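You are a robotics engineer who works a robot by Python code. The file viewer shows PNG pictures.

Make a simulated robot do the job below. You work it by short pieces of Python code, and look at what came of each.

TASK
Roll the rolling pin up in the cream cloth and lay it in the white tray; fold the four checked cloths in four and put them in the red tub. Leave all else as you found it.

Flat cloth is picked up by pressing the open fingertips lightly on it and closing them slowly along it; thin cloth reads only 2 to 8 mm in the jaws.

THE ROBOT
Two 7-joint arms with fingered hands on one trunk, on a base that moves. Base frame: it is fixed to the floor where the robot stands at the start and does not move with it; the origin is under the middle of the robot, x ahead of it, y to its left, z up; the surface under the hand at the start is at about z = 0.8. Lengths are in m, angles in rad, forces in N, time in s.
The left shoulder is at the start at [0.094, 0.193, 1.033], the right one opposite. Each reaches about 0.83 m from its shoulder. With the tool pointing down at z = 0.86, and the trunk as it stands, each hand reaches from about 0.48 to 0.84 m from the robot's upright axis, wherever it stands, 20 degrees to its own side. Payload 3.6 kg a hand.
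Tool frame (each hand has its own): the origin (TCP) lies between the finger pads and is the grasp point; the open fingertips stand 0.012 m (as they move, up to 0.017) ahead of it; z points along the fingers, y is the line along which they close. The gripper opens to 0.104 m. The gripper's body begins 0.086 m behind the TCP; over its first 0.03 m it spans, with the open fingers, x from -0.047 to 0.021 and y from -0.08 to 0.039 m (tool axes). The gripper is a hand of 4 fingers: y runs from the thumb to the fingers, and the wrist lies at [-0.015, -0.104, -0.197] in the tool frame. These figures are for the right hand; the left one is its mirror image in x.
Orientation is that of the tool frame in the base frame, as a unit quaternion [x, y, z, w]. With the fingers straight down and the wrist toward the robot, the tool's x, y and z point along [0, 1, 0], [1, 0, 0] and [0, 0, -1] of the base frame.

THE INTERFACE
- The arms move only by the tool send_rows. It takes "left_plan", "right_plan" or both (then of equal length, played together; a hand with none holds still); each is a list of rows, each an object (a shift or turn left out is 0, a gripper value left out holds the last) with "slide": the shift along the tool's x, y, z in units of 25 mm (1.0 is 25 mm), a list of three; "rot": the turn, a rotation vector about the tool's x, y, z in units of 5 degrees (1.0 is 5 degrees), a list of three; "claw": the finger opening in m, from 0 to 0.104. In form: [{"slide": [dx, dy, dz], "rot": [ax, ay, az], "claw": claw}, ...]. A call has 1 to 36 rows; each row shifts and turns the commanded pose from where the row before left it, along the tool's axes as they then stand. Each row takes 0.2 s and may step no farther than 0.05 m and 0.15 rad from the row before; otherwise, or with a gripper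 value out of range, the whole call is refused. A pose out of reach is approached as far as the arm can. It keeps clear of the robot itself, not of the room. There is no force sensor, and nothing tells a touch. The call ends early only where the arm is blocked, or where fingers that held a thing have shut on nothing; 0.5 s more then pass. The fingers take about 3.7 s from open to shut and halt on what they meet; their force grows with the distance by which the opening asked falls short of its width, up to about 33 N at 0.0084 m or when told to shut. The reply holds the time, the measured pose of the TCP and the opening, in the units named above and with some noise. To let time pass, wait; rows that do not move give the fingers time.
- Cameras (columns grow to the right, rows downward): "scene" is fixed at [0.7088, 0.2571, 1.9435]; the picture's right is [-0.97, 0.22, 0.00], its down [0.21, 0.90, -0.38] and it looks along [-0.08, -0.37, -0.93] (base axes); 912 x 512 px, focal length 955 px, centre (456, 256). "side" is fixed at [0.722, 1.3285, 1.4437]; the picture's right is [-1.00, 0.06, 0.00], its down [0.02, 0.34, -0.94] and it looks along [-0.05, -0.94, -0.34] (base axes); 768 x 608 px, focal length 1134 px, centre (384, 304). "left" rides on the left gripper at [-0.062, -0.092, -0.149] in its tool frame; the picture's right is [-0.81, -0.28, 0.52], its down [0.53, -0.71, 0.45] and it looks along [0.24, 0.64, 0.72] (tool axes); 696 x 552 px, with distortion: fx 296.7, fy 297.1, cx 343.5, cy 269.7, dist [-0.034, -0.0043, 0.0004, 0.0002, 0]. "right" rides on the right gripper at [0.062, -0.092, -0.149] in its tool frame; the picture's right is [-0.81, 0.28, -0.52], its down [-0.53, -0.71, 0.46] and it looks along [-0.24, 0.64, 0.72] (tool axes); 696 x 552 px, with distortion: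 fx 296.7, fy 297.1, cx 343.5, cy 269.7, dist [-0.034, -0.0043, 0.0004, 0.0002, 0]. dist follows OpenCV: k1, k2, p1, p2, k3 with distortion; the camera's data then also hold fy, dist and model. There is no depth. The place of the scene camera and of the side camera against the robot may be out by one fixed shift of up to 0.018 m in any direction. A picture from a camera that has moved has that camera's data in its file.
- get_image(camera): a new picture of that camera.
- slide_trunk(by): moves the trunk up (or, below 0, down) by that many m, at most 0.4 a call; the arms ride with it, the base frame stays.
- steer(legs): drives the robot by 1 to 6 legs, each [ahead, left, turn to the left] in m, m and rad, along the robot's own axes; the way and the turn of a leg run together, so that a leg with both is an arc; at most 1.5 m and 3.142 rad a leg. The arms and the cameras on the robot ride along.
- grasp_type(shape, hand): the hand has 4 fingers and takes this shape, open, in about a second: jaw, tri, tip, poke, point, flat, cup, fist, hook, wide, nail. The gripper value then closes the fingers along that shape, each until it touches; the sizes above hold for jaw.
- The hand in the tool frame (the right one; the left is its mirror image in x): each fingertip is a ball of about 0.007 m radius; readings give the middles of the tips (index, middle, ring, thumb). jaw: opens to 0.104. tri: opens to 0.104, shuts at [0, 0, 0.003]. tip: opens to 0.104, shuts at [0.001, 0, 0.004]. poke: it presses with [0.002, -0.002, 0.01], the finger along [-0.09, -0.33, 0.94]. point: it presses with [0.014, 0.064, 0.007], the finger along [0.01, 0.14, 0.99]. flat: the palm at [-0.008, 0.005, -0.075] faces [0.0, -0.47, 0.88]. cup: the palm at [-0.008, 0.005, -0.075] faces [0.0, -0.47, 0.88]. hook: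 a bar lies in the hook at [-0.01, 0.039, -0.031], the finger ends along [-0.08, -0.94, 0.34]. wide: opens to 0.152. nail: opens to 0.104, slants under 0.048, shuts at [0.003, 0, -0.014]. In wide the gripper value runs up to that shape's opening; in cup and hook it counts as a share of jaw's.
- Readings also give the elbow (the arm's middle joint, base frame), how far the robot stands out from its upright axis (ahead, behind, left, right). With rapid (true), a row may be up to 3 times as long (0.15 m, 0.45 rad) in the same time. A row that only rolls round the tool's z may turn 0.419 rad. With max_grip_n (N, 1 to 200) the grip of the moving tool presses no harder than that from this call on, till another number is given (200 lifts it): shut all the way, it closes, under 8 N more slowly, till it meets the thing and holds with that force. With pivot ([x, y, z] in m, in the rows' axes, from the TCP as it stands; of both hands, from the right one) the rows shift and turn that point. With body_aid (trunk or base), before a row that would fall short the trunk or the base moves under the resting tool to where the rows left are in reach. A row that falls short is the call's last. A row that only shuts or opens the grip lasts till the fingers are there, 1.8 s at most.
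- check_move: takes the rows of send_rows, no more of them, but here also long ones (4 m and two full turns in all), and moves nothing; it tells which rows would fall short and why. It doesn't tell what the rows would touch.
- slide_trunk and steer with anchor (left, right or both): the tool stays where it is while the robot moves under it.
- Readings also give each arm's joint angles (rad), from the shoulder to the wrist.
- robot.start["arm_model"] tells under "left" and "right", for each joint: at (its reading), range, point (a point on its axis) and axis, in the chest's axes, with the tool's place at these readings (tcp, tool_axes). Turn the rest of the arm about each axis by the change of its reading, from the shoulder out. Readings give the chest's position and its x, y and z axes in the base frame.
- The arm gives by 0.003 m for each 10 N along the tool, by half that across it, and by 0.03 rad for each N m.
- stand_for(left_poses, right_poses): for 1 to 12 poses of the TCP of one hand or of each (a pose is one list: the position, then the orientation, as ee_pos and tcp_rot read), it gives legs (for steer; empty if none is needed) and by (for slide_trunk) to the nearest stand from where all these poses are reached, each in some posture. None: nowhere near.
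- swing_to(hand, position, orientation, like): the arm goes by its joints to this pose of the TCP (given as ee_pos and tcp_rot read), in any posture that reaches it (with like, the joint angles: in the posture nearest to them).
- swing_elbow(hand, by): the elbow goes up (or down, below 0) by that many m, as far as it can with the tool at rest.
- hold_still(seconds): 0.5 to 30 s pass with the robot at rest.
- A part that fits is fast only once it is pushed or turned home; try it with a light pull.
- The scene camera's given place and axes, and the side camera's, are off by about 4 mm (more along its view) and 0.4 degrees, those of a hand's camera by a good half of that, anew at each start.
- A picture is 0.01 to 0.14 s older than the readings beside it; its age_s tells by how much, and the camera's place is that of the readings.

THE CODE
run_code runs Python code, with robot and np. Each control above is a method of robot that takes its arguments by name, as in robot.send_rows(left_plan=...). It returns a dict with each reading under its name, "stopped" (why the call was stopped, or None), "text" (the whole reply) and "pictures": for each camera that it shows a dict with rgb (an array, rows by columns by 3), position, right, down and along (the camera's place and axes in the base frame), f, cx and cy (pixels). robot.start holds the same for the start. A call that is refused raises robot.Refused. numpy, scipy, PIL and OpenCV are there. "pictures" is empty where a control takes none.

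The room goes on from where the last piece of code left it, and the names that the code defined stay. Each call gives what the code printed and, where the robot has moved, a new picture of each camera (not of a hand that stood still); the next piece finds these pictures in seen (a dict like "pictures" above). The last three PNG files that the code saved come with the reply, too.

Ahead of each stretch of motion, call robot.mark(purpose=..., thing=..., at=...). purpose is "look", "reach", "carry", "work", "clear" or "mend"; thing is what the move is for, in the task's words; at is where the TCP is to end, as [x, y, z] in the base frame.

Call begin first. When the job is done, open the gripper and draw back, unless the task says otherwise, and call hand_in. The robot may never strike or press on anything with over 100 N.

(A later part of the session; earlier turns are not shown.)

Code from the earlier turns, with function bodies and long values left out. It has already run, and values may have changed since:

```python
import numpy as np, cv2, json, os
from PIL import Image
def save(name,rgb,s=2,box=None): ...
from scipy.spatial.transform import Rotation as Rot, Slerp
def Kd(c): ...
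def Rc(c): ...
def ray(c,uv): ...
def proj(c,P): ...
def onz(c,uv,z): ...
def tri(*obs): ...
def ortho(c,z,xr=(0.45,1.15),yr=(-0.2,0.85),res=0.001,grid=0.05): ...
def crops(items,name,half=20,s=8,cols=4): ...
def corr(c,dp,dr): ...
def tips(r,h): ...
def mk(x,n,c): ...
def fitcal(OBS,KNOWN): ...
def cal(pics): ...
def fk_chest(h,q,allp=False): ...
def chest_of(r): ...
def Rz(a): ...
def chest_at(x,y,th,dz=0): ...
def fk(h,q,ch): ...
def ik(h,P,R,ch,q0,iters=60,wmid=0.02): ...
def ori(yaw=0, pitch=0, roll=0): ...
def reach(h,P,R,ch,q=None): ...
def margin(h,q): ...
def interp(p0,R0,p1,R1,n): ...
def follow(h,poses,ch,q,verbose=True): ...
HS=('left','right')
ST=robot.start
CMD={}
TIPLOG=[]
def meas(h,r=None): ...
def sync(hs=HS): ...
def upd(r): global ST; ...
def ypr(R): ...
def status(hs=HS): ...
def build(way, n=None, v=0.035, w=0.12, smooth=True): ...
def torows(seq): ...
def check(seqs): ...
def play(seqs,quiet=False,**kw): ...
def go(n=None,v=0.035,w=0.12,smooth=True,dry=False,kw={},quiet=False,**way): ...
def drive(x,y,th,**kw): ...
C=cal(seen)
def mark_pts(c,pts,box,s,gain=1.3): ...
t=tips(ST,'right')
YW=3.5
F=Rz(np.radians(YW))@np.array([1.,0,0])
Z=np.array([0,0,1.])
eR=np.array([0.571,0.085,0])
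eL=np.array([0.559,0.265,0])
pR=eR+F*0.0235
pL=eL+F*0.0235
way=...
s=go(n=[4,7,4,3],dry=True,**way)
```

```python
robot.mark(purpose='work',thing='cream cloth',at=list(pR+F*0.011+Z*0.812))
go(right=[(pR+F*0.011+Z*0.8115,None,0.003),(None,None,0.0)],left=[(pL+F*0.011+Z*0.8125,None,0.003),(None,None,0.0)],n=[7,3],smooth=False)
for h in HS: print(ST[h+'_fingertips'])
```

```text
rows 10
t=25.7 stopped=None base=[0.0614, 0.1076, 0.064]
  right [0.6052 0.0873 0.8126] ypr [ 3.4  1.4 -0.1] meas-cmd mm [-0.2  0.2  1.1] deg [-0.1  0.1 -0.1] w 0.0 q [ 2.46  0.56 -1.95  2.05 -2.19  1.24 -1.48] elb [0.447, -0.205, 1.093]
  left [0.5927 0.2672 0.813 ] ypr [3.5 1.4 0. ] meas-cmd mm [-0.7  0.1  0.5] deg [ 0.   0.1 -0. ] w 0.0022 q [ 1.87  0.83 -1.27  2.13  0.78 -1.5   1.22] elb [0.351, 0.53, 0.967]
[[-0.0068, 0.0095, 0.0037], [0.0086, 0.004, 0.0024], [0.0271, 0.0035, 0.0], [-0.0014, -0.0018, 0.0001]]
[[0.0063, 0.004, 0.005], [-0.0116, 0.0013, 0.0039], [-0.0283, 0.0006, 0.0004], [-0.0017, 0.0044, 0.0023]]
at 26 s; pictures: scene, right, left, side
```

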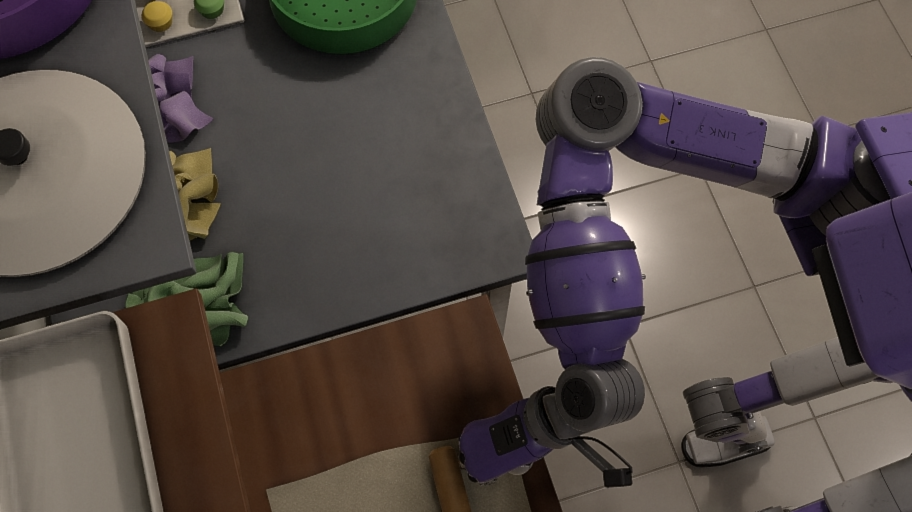

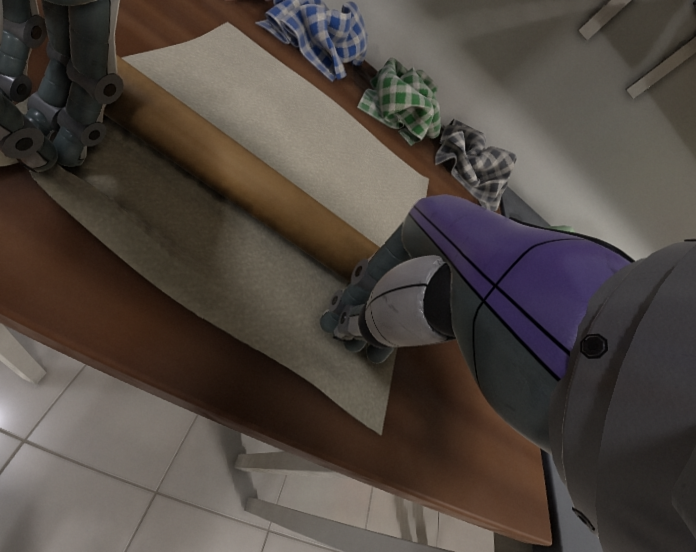

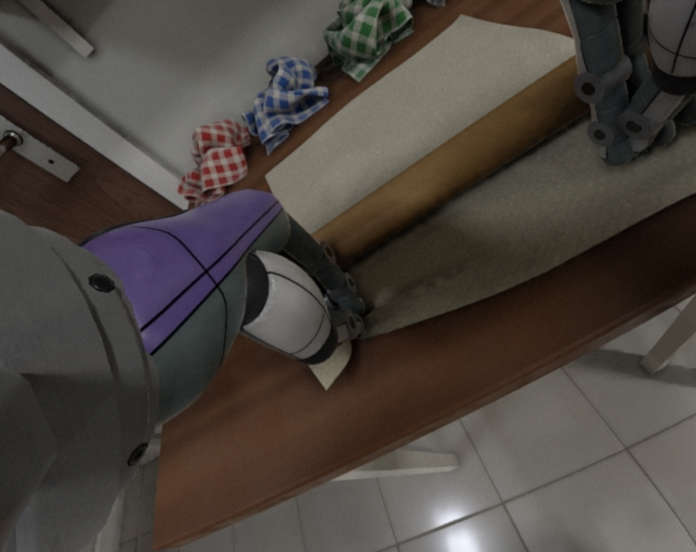

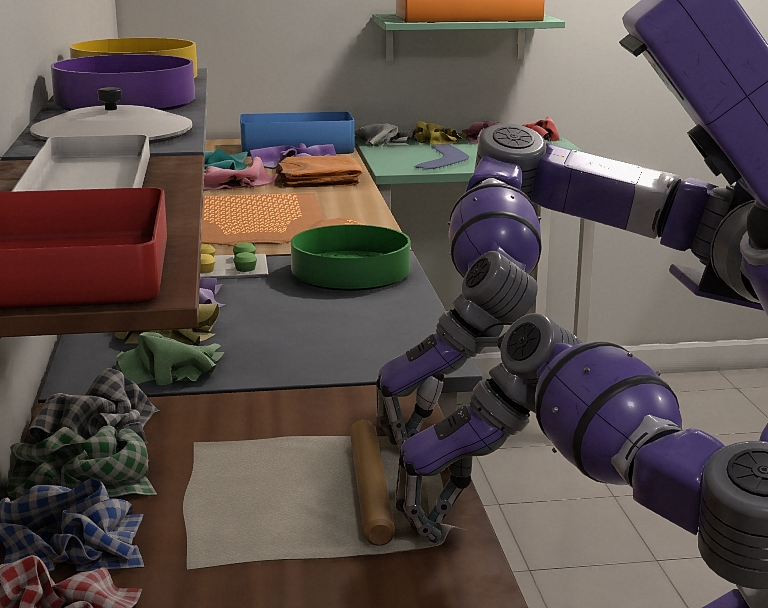

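```python
C=cal(seen)
Image.fromarray(np.hstack([mark_pts(C['right'],tips(ST,'right'),(270,250,430,450),4,1.8),mark_pts(C['right'],tips(ST,'left'),(0,60,160,260),4,1.8)])).save('a.png')
Image.fromarray(np.hstack([mark_pts(C['left'],tips(ST,'left'),(270,220,430,420),4,1.8),mark_pts(C['left'],tips(ST,'right'),(536,40,696,240),4,1.8)])).save('b.png')
Image.fromarray(mark_pts(C['side'],None,(340,400,500,570),6,1.6)).save('c.png')
```

```text
at 26 s; pictures: a.png, b.png, c.png
```

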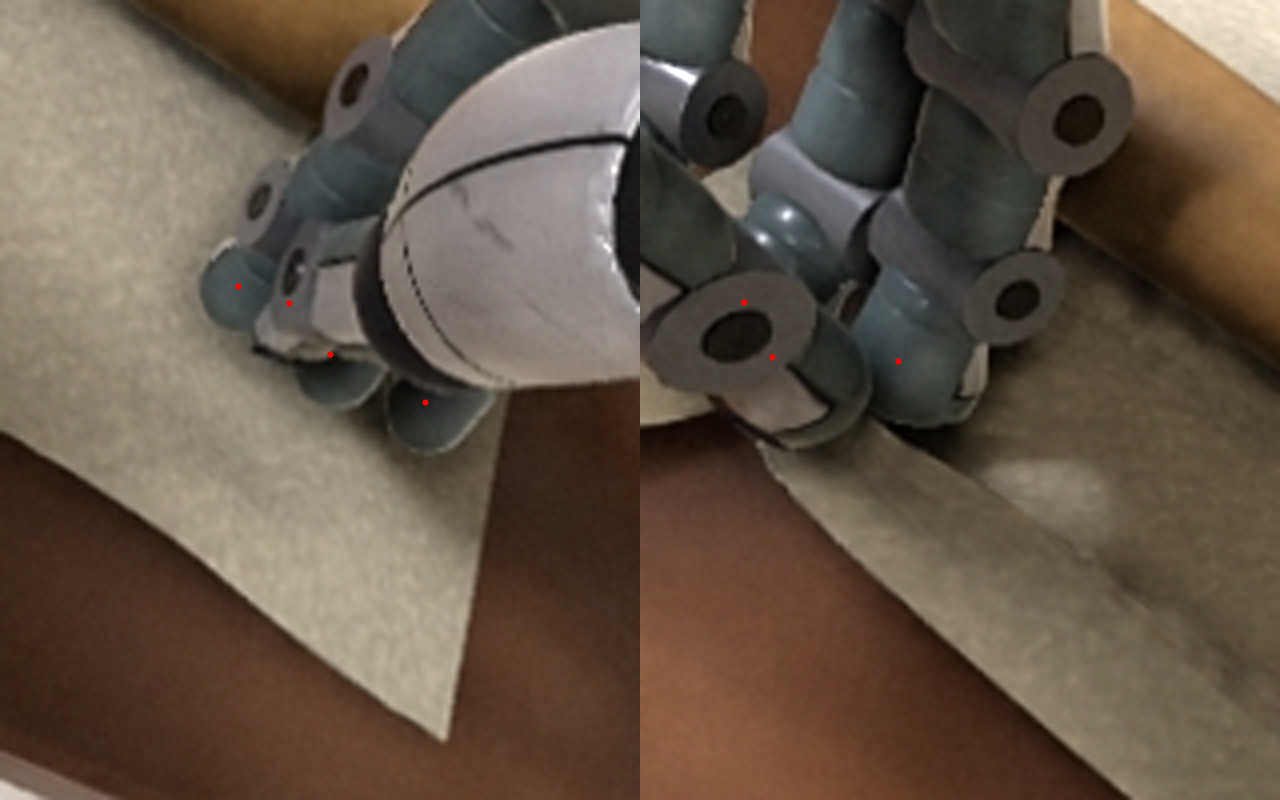

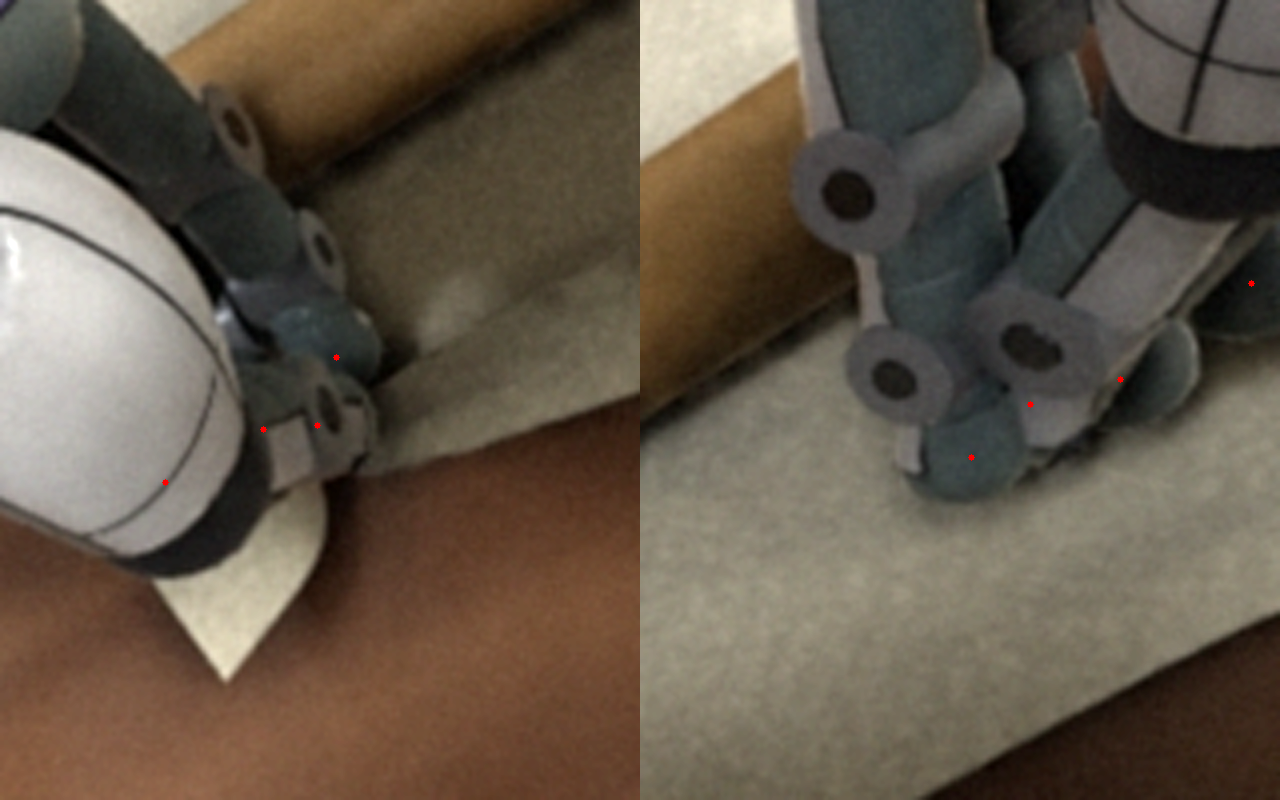

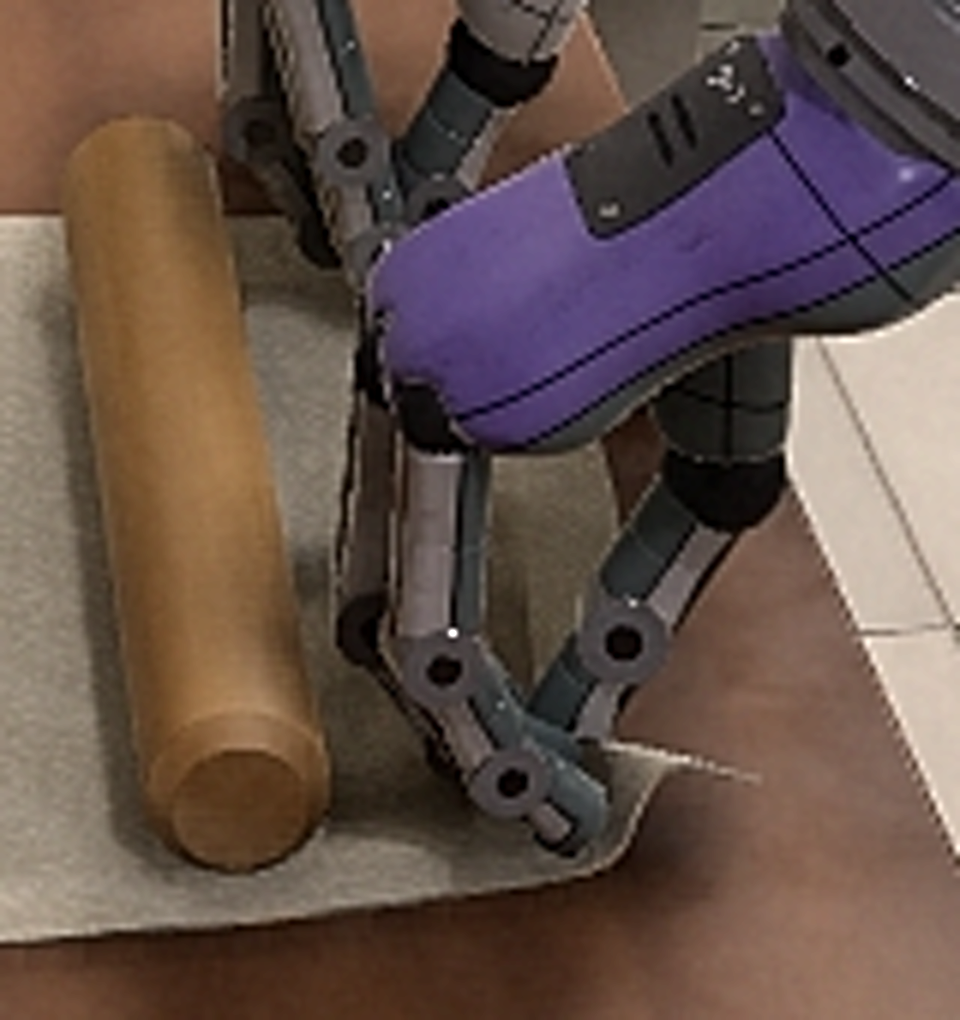

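```python
robot.mark(purpose='mend',thing='cream cloth',at=list(pR+F*0.012+Z*0.811))
go(right=[(pR+F*0.011+Z*0.820,None,0.01),(pR+F*0.001+Z*0.822,ori(YW,4),0.028),(None,None,0.028),(pR+F*0.001+Z*0.8105,)],n=[2,4,1,3])
print(tips(ST,'right'))
go(right=[(pR+F*0.012+Z*0.8105,None,0.003),(None,None,0.0)],n=[7,2],smooth=False)
print(ST['right_fingertips'])
```

```text
rows 10
t=29.4 stopped=None base=[0.0614, 0.1076, 0.064]
  right [0.5947 0.0862 0.8134] ypr [ 3.4  3.9 -0.1] meas-cmd mm [-0.8 -0.3  2.9] deg [-0.1  0.1 -0.1] w 0.0282 q [ 2.45  0.57 -1.96  2.12 -2.26  1.28 -1.41] elb [0.445, -0.209, 1.092]
[[0.6155 0.0935 0.8105]
 [0.6165 0.0768 0.811 ]
 [0.6181 0.0589 0.815 ]
 [0.5726 0.0845 0.8103]]
rows 9
t=32.4 stopped=None base=[0.0614, 0.1076, 0.064]
  right [0.6066 0.0865 0.8121] ypr [ 3.4  4.  -0.2] meas-cmd mm [ 0.2 -0.7  1.6] deg [-0.2  0.  -0.1] w 0.0 q [ 2.47  0.56 -1.98  2.07 -2.25  1.25 -1.43] elb [0.446, -0.205, 1.095]
[[0.0069, 0.0041, 0.0048], [-0.0098, 0.0023, 0.0036], [-0.0279, 0.0003, -0.0004], [-0.0013, 0.0018, 0.0024]]
at 33 s; pictures: scene, side
```

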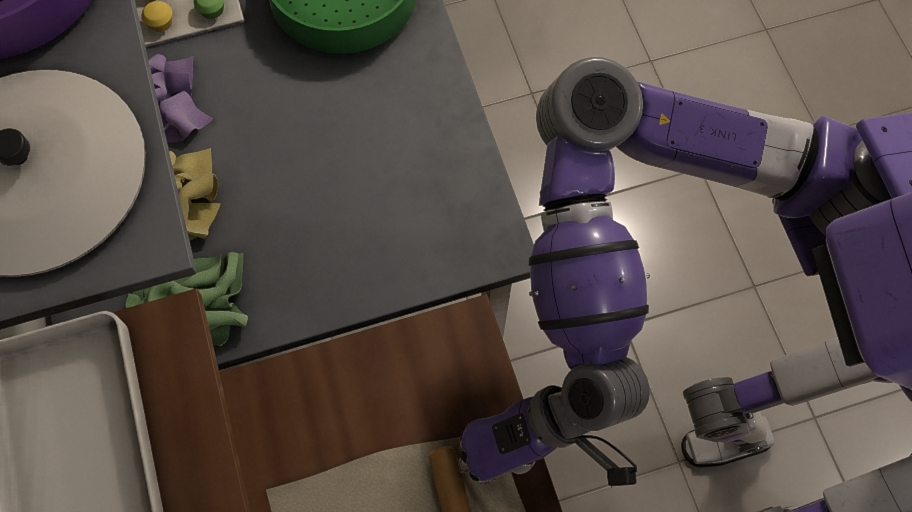

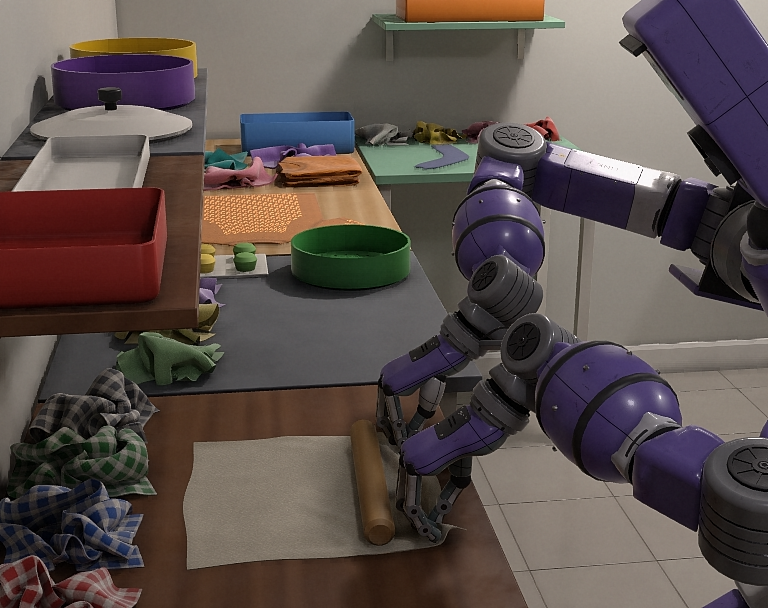

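```python
def look(ns=('scene','side','left','right')):
    global C
    out={}
    for n in ns:
        r=robot.get_image(camera=n); out.update(r['pictures'])
    C=cal(out); return C
look()
Image.fromarray(np.hstack([mark_pts(C['right'],tips(ST,'right'),(250,250,430,450),4,1.8),mark_pts(C['left'],tips(ST,'right'),(516,40,696,240),4,1.8)])).save('a.png')
```

```text
at 37 s; pictures: a.png
```

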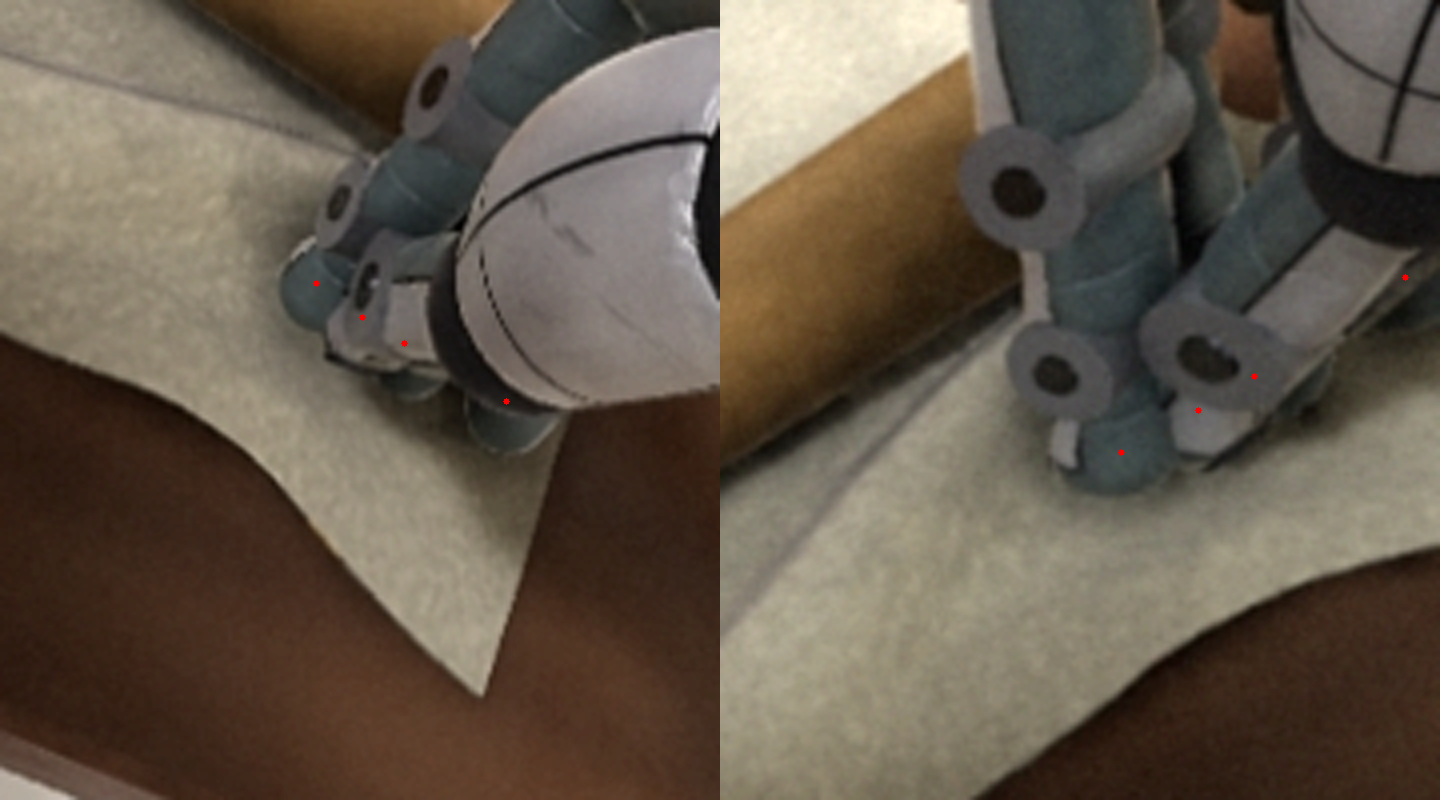

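```python
Image.fromarray(np.hstack([ortho(C[n],.802,xr=(.52,.72),yr=(0,.33),res=0.0005,grid=0.02) for n in('left','right')])).save('a.png')
for x in TIPLOG:
    if x[0]=='right': print(x[2],x[3][:,2],x[3][:,1])
```

```text
0.1036 [0.0034 0.0039 0.0005 0.002 ] [ 0.0575  0.0588  0.0591 -0.0594]
0.0596 [ 0.0044  0.004  -0.0004  0.003 ] [ 0.0361  0.037   0.0376 -0.0384]
0.0255 [0.0036 0.0042 0.0003 0.0028] [ 0.0178  0.0177  0.0177 -0.0241]
0.0253 [0.0036 0.0042 0.0008 0.0026] [ 0.0178  0.0177  0.0179 -0.0242]
0.0471 [ 0.0046  0.0039 -0.0001  0.0033] [ 0.0316  0.0315  0.0315 -0.0318]
0.0286 [ 0.004   0.0039 -0.0002  0.0031] [ 0.0211  0.0205  0.022  -0.0212]
0.0 [0.005  0.0039 0.0004 0.0023] [0.004  0.0013 0.0006 0.0044]
0.0282 [ 0.0043  0.0039 -0.0001  0.0016] [ 0.021   0.021   0.0218 -0.0223]
0.0 [ 0.0048  0.0036 -0.0004  0.0024] [0.0041 0.0023 0.0003 0.0018]
at 37 s; pictures: a.png
```

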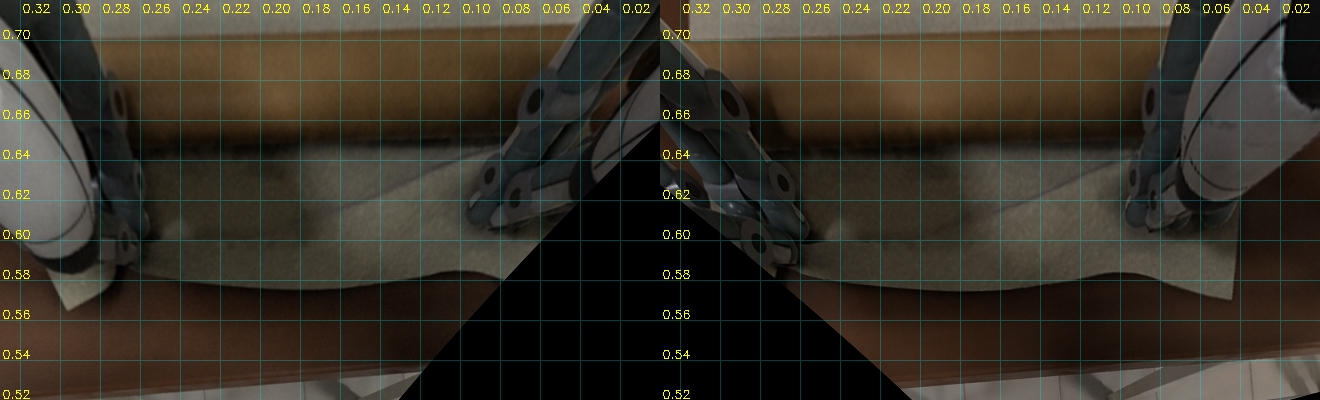

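```python
def torows(seq):
    rows=[];last=seq[0][2];N=len(seq)-1
    for i,(a,b) in enumerate(zip(seq[:-1],seq[1:])):
        c=float(np.clip(b[2],0,0.104))
        settled=(i==N-1) or abs(seq[i+2][2]-b[2])<1e-9
        if abs(c-last)>=0.0034 or settled: last=c
        rows.append({'slide':[float(x) for x in a[1].T@(b[0]-a[0])/0.025],'rot':[float(x) for x in Rot.from_matrix(a[1].T@b[1]).as_rotvec()/np.radians(5)],'claw':float(last)})
    return rows
pR2=pR+F*0.006
robot.mark(purpose='mend',thing='cream cloth',at=list(pR2+F*0.006+Z*0.81))
go(right=[(pR+F*0.011+Z*0.821,None,0.012),(pR2+Z*0.822,ori(YW,2),0.028),(None,None,0.028),(pR2+Z*0.809,)],n=[2,4,1,3])
print(ST['right_fingertips'],tips(ST,'right'))
look(('left','right'))
Image.fromarray(np.hstack([mark_pts(C['right'],tips(ST,'right'),(250,250,430,450),4,1.8),mark_pts(C['left'],tips(ST,'right'),(516,40,696,240),4,1.8)])).save('a.png')
```

```text
rows 10
t=39.5 stopped=None base=[0.0613, 0.1076, 0.064]
  right [0.6    0.087  0.8132] ypr [ 3.5  2.  -0.1] meas-cmd mm [-0.4  0.2  4.2] deg [-0.1 -0.  -0. ] w 0.0284 q [ 2.47  0.56 -1.96  2.07 -2.21  1.25 -1.45] elb [0.446, -0.206, 1.096]
[[0.0071, 0.0213, 0.0041], [-0.0109, 0.0214, 0.0035], [-0.0281, 0.0218, 0.0], [-0.0017, -0.0224, 0.0031]] [[0.621  0.0954 0.8098]
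 [0.6221 0.0774 0.8105]
 [0.6235 0.0603 0.814 ]
 [0.5779 0.0839 0.8093]]
at 40 s; pictures: scene, right, side, a.png
```

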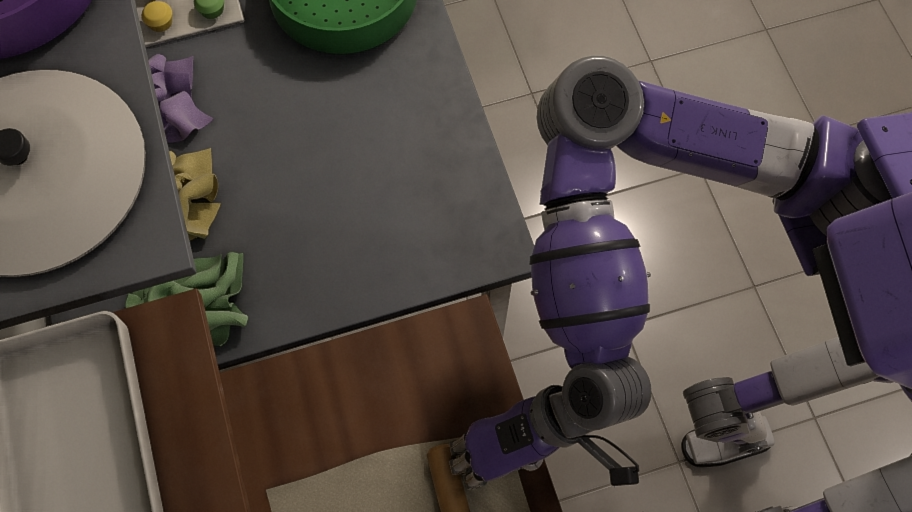

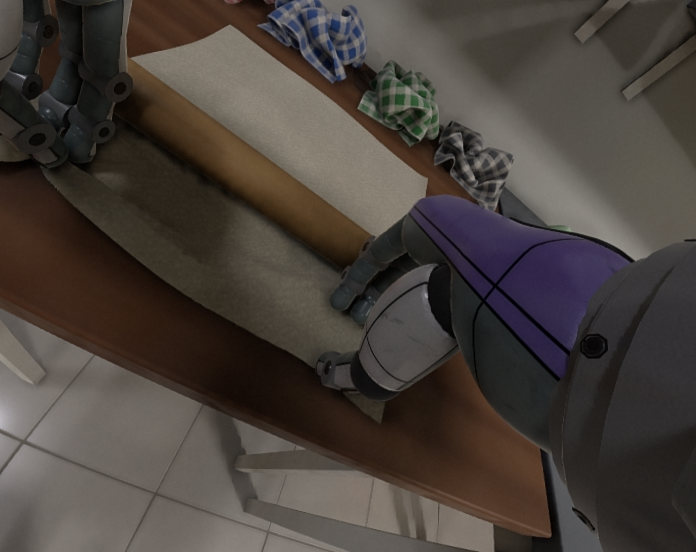

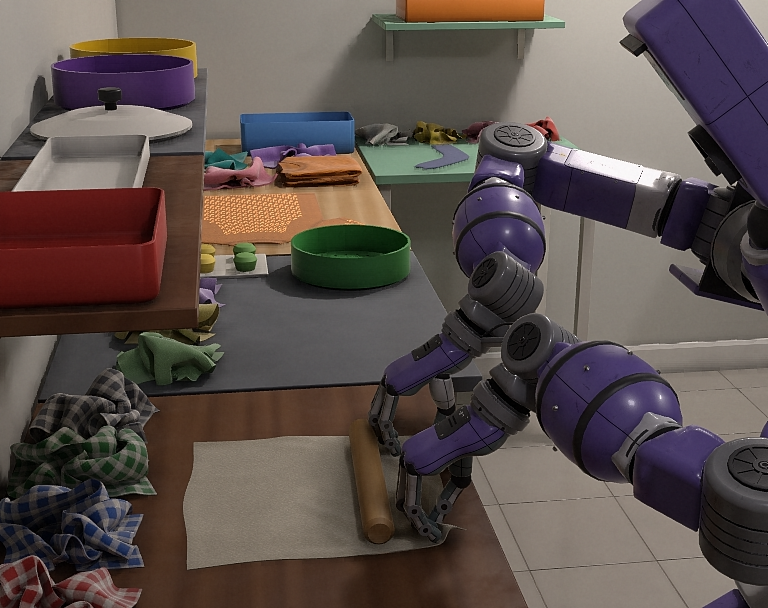

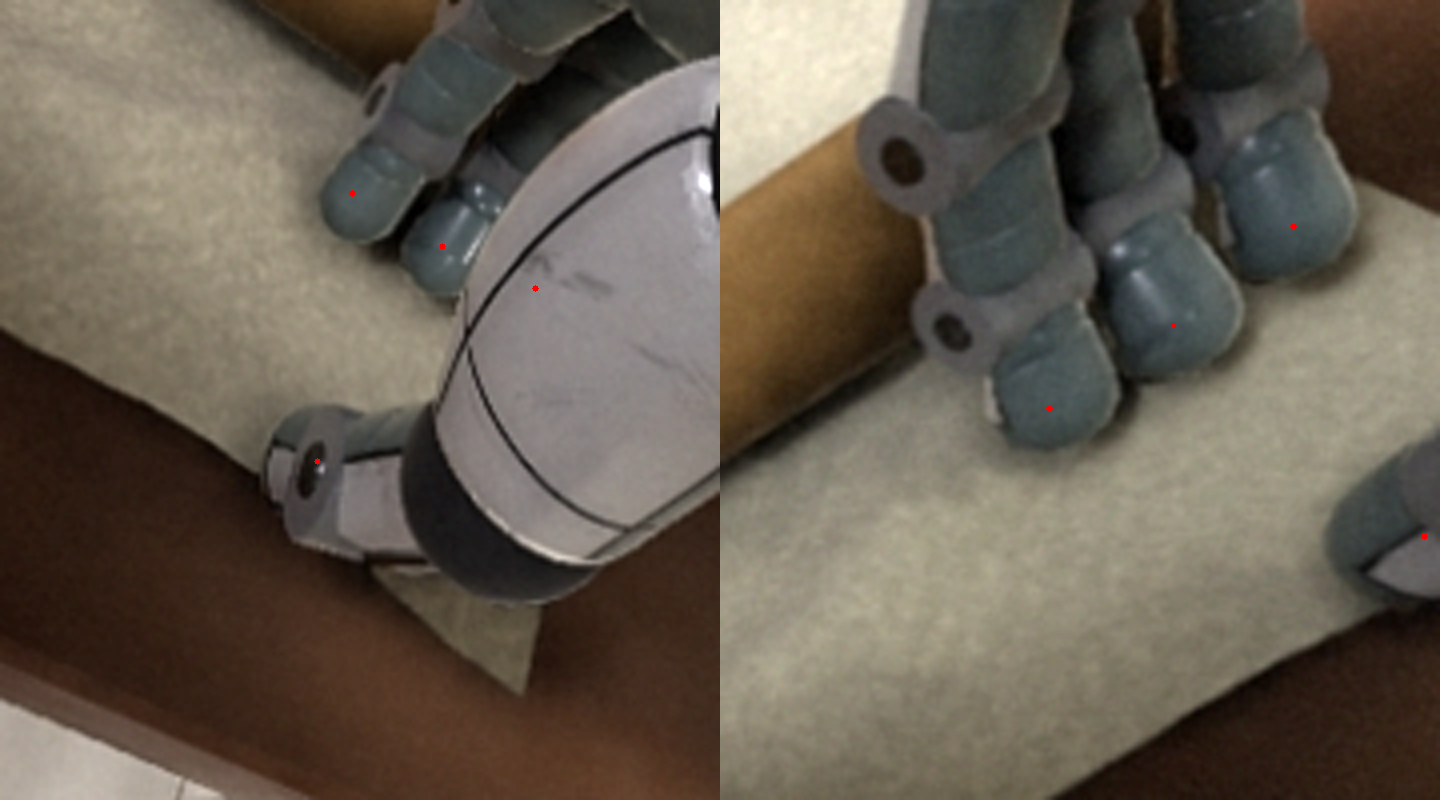

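```python
go(right=[(pR2+F*0.006+Z*0.809,ori(YW,2.5),0.0)],n=[7],smooth=False)
print(ST['right_fingertips'])
look(('left','right'))
Image.fromarray(np.hstack([mark_pts(C['right'],tips(ST,'right'),(250,250,430,450),4,1.8),mark_pts(C['left'],tips(ST,'right'),(516,40,696,240),4,1.8)])).save('a.png')
```

```text
rows 7
t=41.7 stopped=None base=[0.0614, 0.1077, 0.064]
  right [0.606  0.0879 0.8112] ypr [ 3.4  2.3 -0.1] meas-cmd mm [-0.4  0.7  2.2] deg [-0.1  0.2 -0.1] w 0.004 q [ 2.46  0.56 -1.97  2.05 -2.22  1.24 -1.46] elb [0.447, -0.204, 1.094]
[[0.0055, 0.0089, 0.0035], [-0.0101, 0.0051, 0.0007], [-0.0277, 0.0073, -0.0002], [-0.0009, 0.0062, -0.0016]]
at 42 s; pictures: scene, right, side, a.png
```

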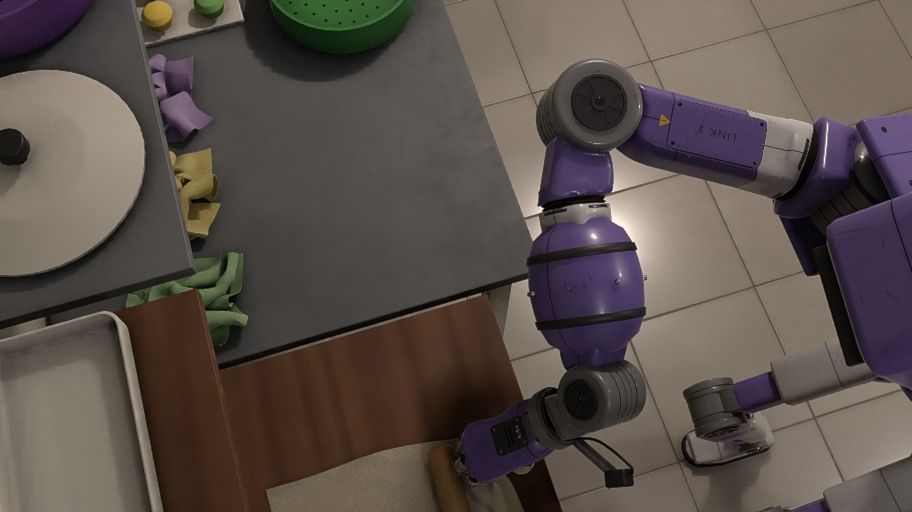

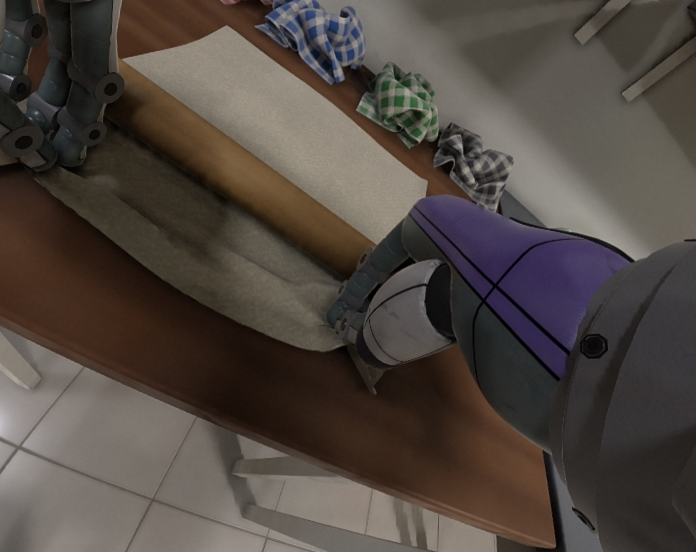

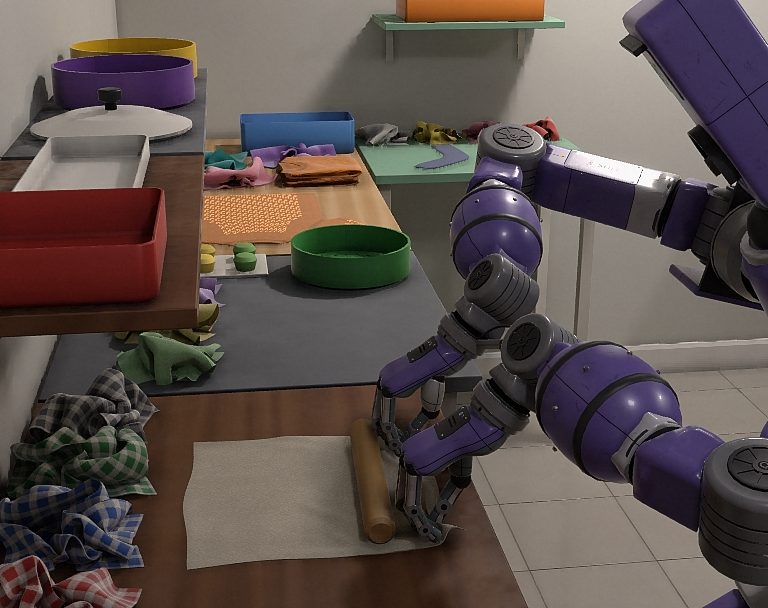

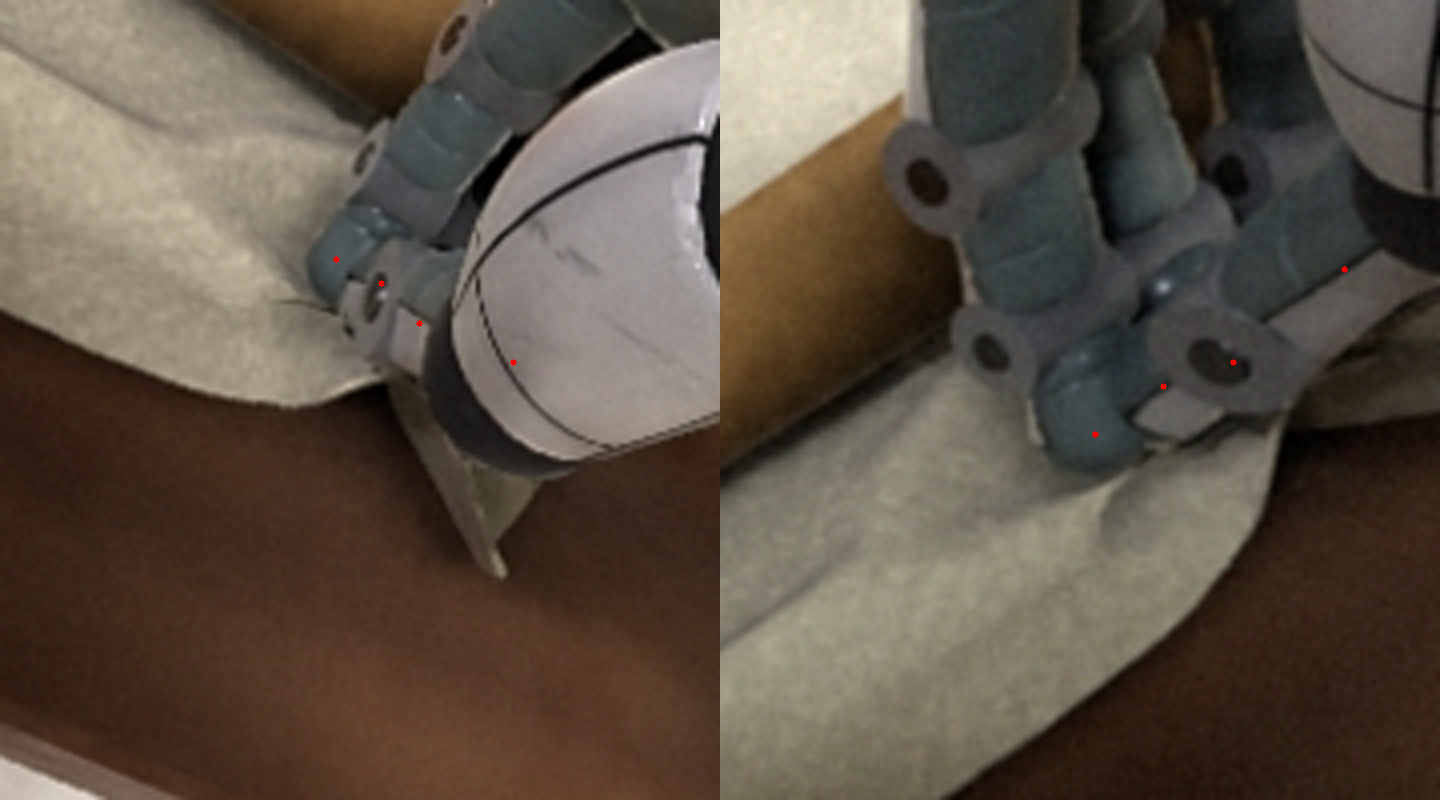

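```python
C.update(cal(seen))
print(onz(C['side'],(379,532),0.8185),onz(C['scene'],(442,450),0.8185))
gR=CMD['right'][0]*[1,1,0]; gL=CMD['left'][0]*[1,1,0]
robot.mark(purpose='work',thing='cream cloth',at=list(gR+F*0.08+Z*0.853))
def both(lst,gR,gL):
    return dict(right=[(gR+F*a+Z*z,ori(YW,p),c) for a,z,p,c in lst],left=[(gL+F*a+Z*z,ori(YW,p),c) for a,z,p,c in lst])
s=go(n=[4,4,4],dry=True,**both([(0.004,0.835,0,0),(0.03,0.857,-6,0),(0.062,0.860,-12,0)],gR,gL))
play(s)
look(('side',))
Image.fromarray(mark_pts(C['side'],None,(290,380,480,570),5,1.6)).save('c.png')
```

```text
[0.6534 0.2973 0.8185] [0.6605 0.0523 0.8185]
rows 12 every row is in reach
left fingertips at the last pose, as now bent (base frame): [[0.665, 0.264, 0.854], [0.658, 0.28, 0.857], [0.657, 0.298, 0.86], [0.653, 0.269, 0.861]]
right fingertips at the last pose, as now bent (base frame): [[0.676, 0.096, 0.856], [0.674, 0.081, 0.858], [0.677, 0.063, 0.859], [0.675, 0.09, 0.861]]
STOPPED time: 42.9
left_ee_pos: [0.5965, 0.2673, 0.8318]
left_tcp_rot: [0.685, 0.728, 0.005, 0.001]
left_width: 0.002
left_shape: jaw
left_fingertips: [[-0.0068, 0.0095, 0.0037], [0.0086, 0.004, 0.0024], [0.0271, 0.0035, 0.0], [-0.0014, -0.0018, 0.0001]]
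left_joint angles: [1.93, 0.819, -1.265, 2.107, 0.845, -1.531, 1.203]
left_elbow: [0.357, 0.528, 0.979]
right_ee_pos: [0.6091, 0.087, 0.8318]
right_tcp_rot: [0.686, 0.727, 0.004, 0.002]
right_width: 0.0
right_shape: jaw
right_fingertips: [[0.0054, 0.0055, 0.0051], [-0.0111, 0.003, 0.0043], [-0.0277, 0.0026, 0.0012], [-0.0019, -0.0016, 0.002]]
right_joint angles: [2.499, 0.565, -1.932, 2.026, -2.114, 1.239, -1.529]
right_elbow: [0.443, -0.207, 1.105]
left joints allow a turn about the tool's z of: [3.84, -1.92]
right joints allow a turn about the tool's z of: [5.236, -0.873]
trunk travel left (down, up): [-0.261, 0.275]
robot x, y, heading: [0.0614, 0.1076, 0.064]
stands out: [0.59, 0.29, 0.47, 0.41]
chest position: [0.1385, 0.1122, 1.0451]
chest axes: [[0.8056, 0.0485, -0.5905], [-0.0601, 0.9982, 0.0001], [0.5895, 0.0354, 0.807]]
stopped in row 4 (right hand): the held thing left the tool; the commanded pose is now the measured one
t=42.9 stopped=stopped in row 4 (right hand): the held thing left the tool; the commanded pose is now the measured one base=[0.0614, 0.1076, 0.064]
  left [0.5965 0.2673 0.8318] ypr [3.5 0.5 0.3] meas-cmd mm [-58.8  -3.6 -28.2] deg [  1.1 -12.5  -0. ] w 0.002 q [ 1.93  0.82 -1.26  2.11  0.84 -1.53  1.2 ] elb [0.357, 0.528, 0.979]
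  right [0.6091 0.087  0.8318] ypr [3.3 0.5 0.1] meas-cmd mm [-59.2  -4.  -28.2] deg [  0.9 -12.5  -0.2] w 0.0 q [ 2.5   0.56 -1.93  2.03 -2.11  1.24 -1.53] elb [0.443, -0.207, 1.105]
Traceback (most recent call last):
  File "code24", line 9, in <module>
    play(s)
    ~~~~^^^
  File "code10", line 66, in play
    print('STOPPED',r['text']); status(); sync(list(seqs)); raise RuntimeError('stopped')
                                                            ^^^^^^^^^^^^^^^^^^^^^^^^^^^^^
RuntimeError: stopped
at 43 s; pictures: scene, right, left, side
```

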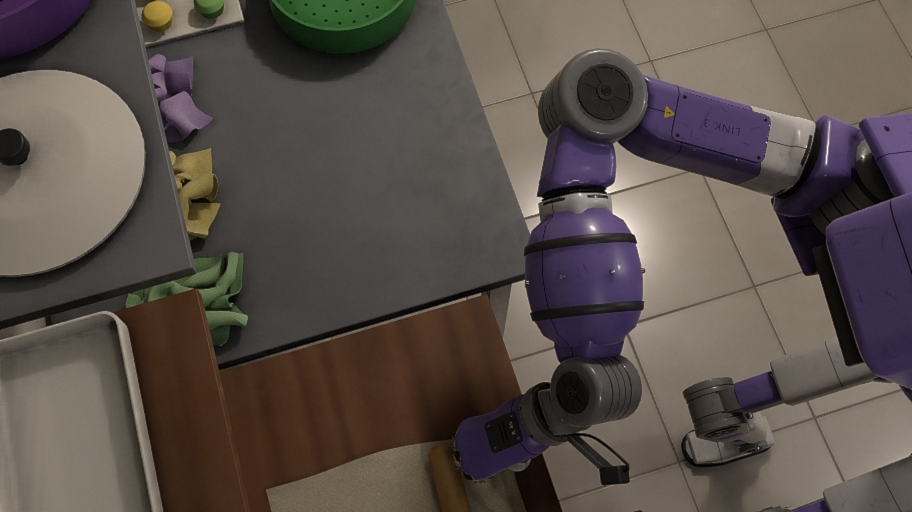

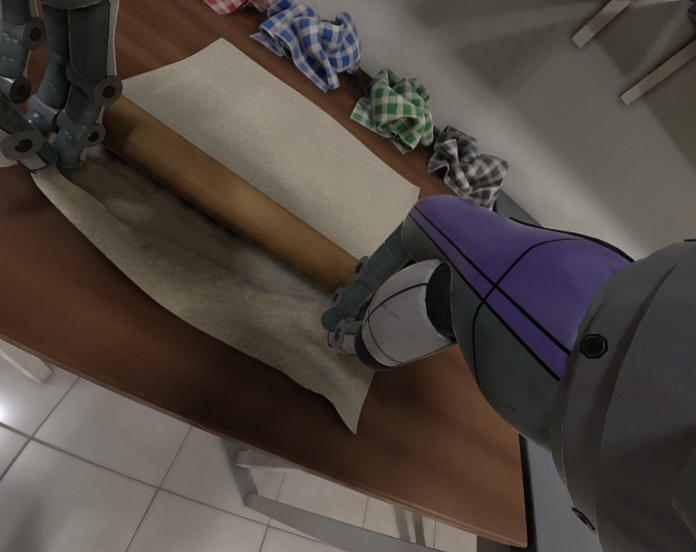

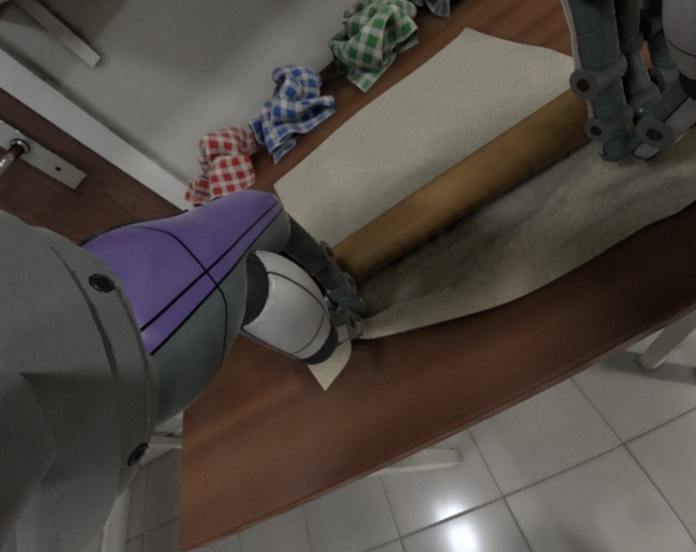

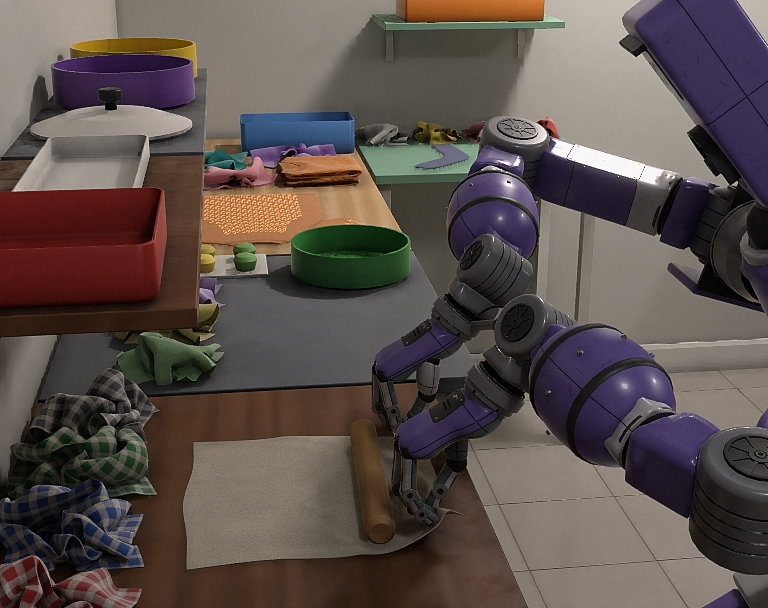

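```python
robot.mark(purpose='mend',thing='cream cloth',at=[0.575,0.10,0.84])
go(left=[(gL+F*0.012+Z*0.85,ori(YW,0)),(gL+F*0.032+Z*0.862,ori(YW,-6))],right=[((0.595,0.09,0.845),None,0.02),((0.575,0.10,0.845),ori(YW,5),0.04)],n=[3,4])
look()
Image.fromarray(mark_pts(C['side'],None,(320,380,510,570),5,1.6)).save('c.png')
```

```text
rows 7
t=44.9 stopped=None base=[0.0614, 0.1076, 0.064]
  left [0.6249 0.2687 0.8628] ypr [ 3.4 -6.  -0.1] meas-cmd mm [-0.5 -0.4  0.8] deg [-0.1 -0.  -0.1] w 0.002 q [ 2.01  0.73 -1.21  1.88  1.03 -1.58  1.05] elb [0.379, 0.508, 0.996]
  right [0.5751 0.1006 0.845 ] ypr [3.3 4.9 0.1] meas-cmd mm [0.1 0.6 0. ] deg [ 0.1  0.1 -0.2] w 0.0387 q [ 2.52  0.54 -1.92  2.18 -2.19  1.35 -1.36] elb [0.444, -0.2, 1.113]
at 45 s; pictures: scene, right, left, side, c.png
```

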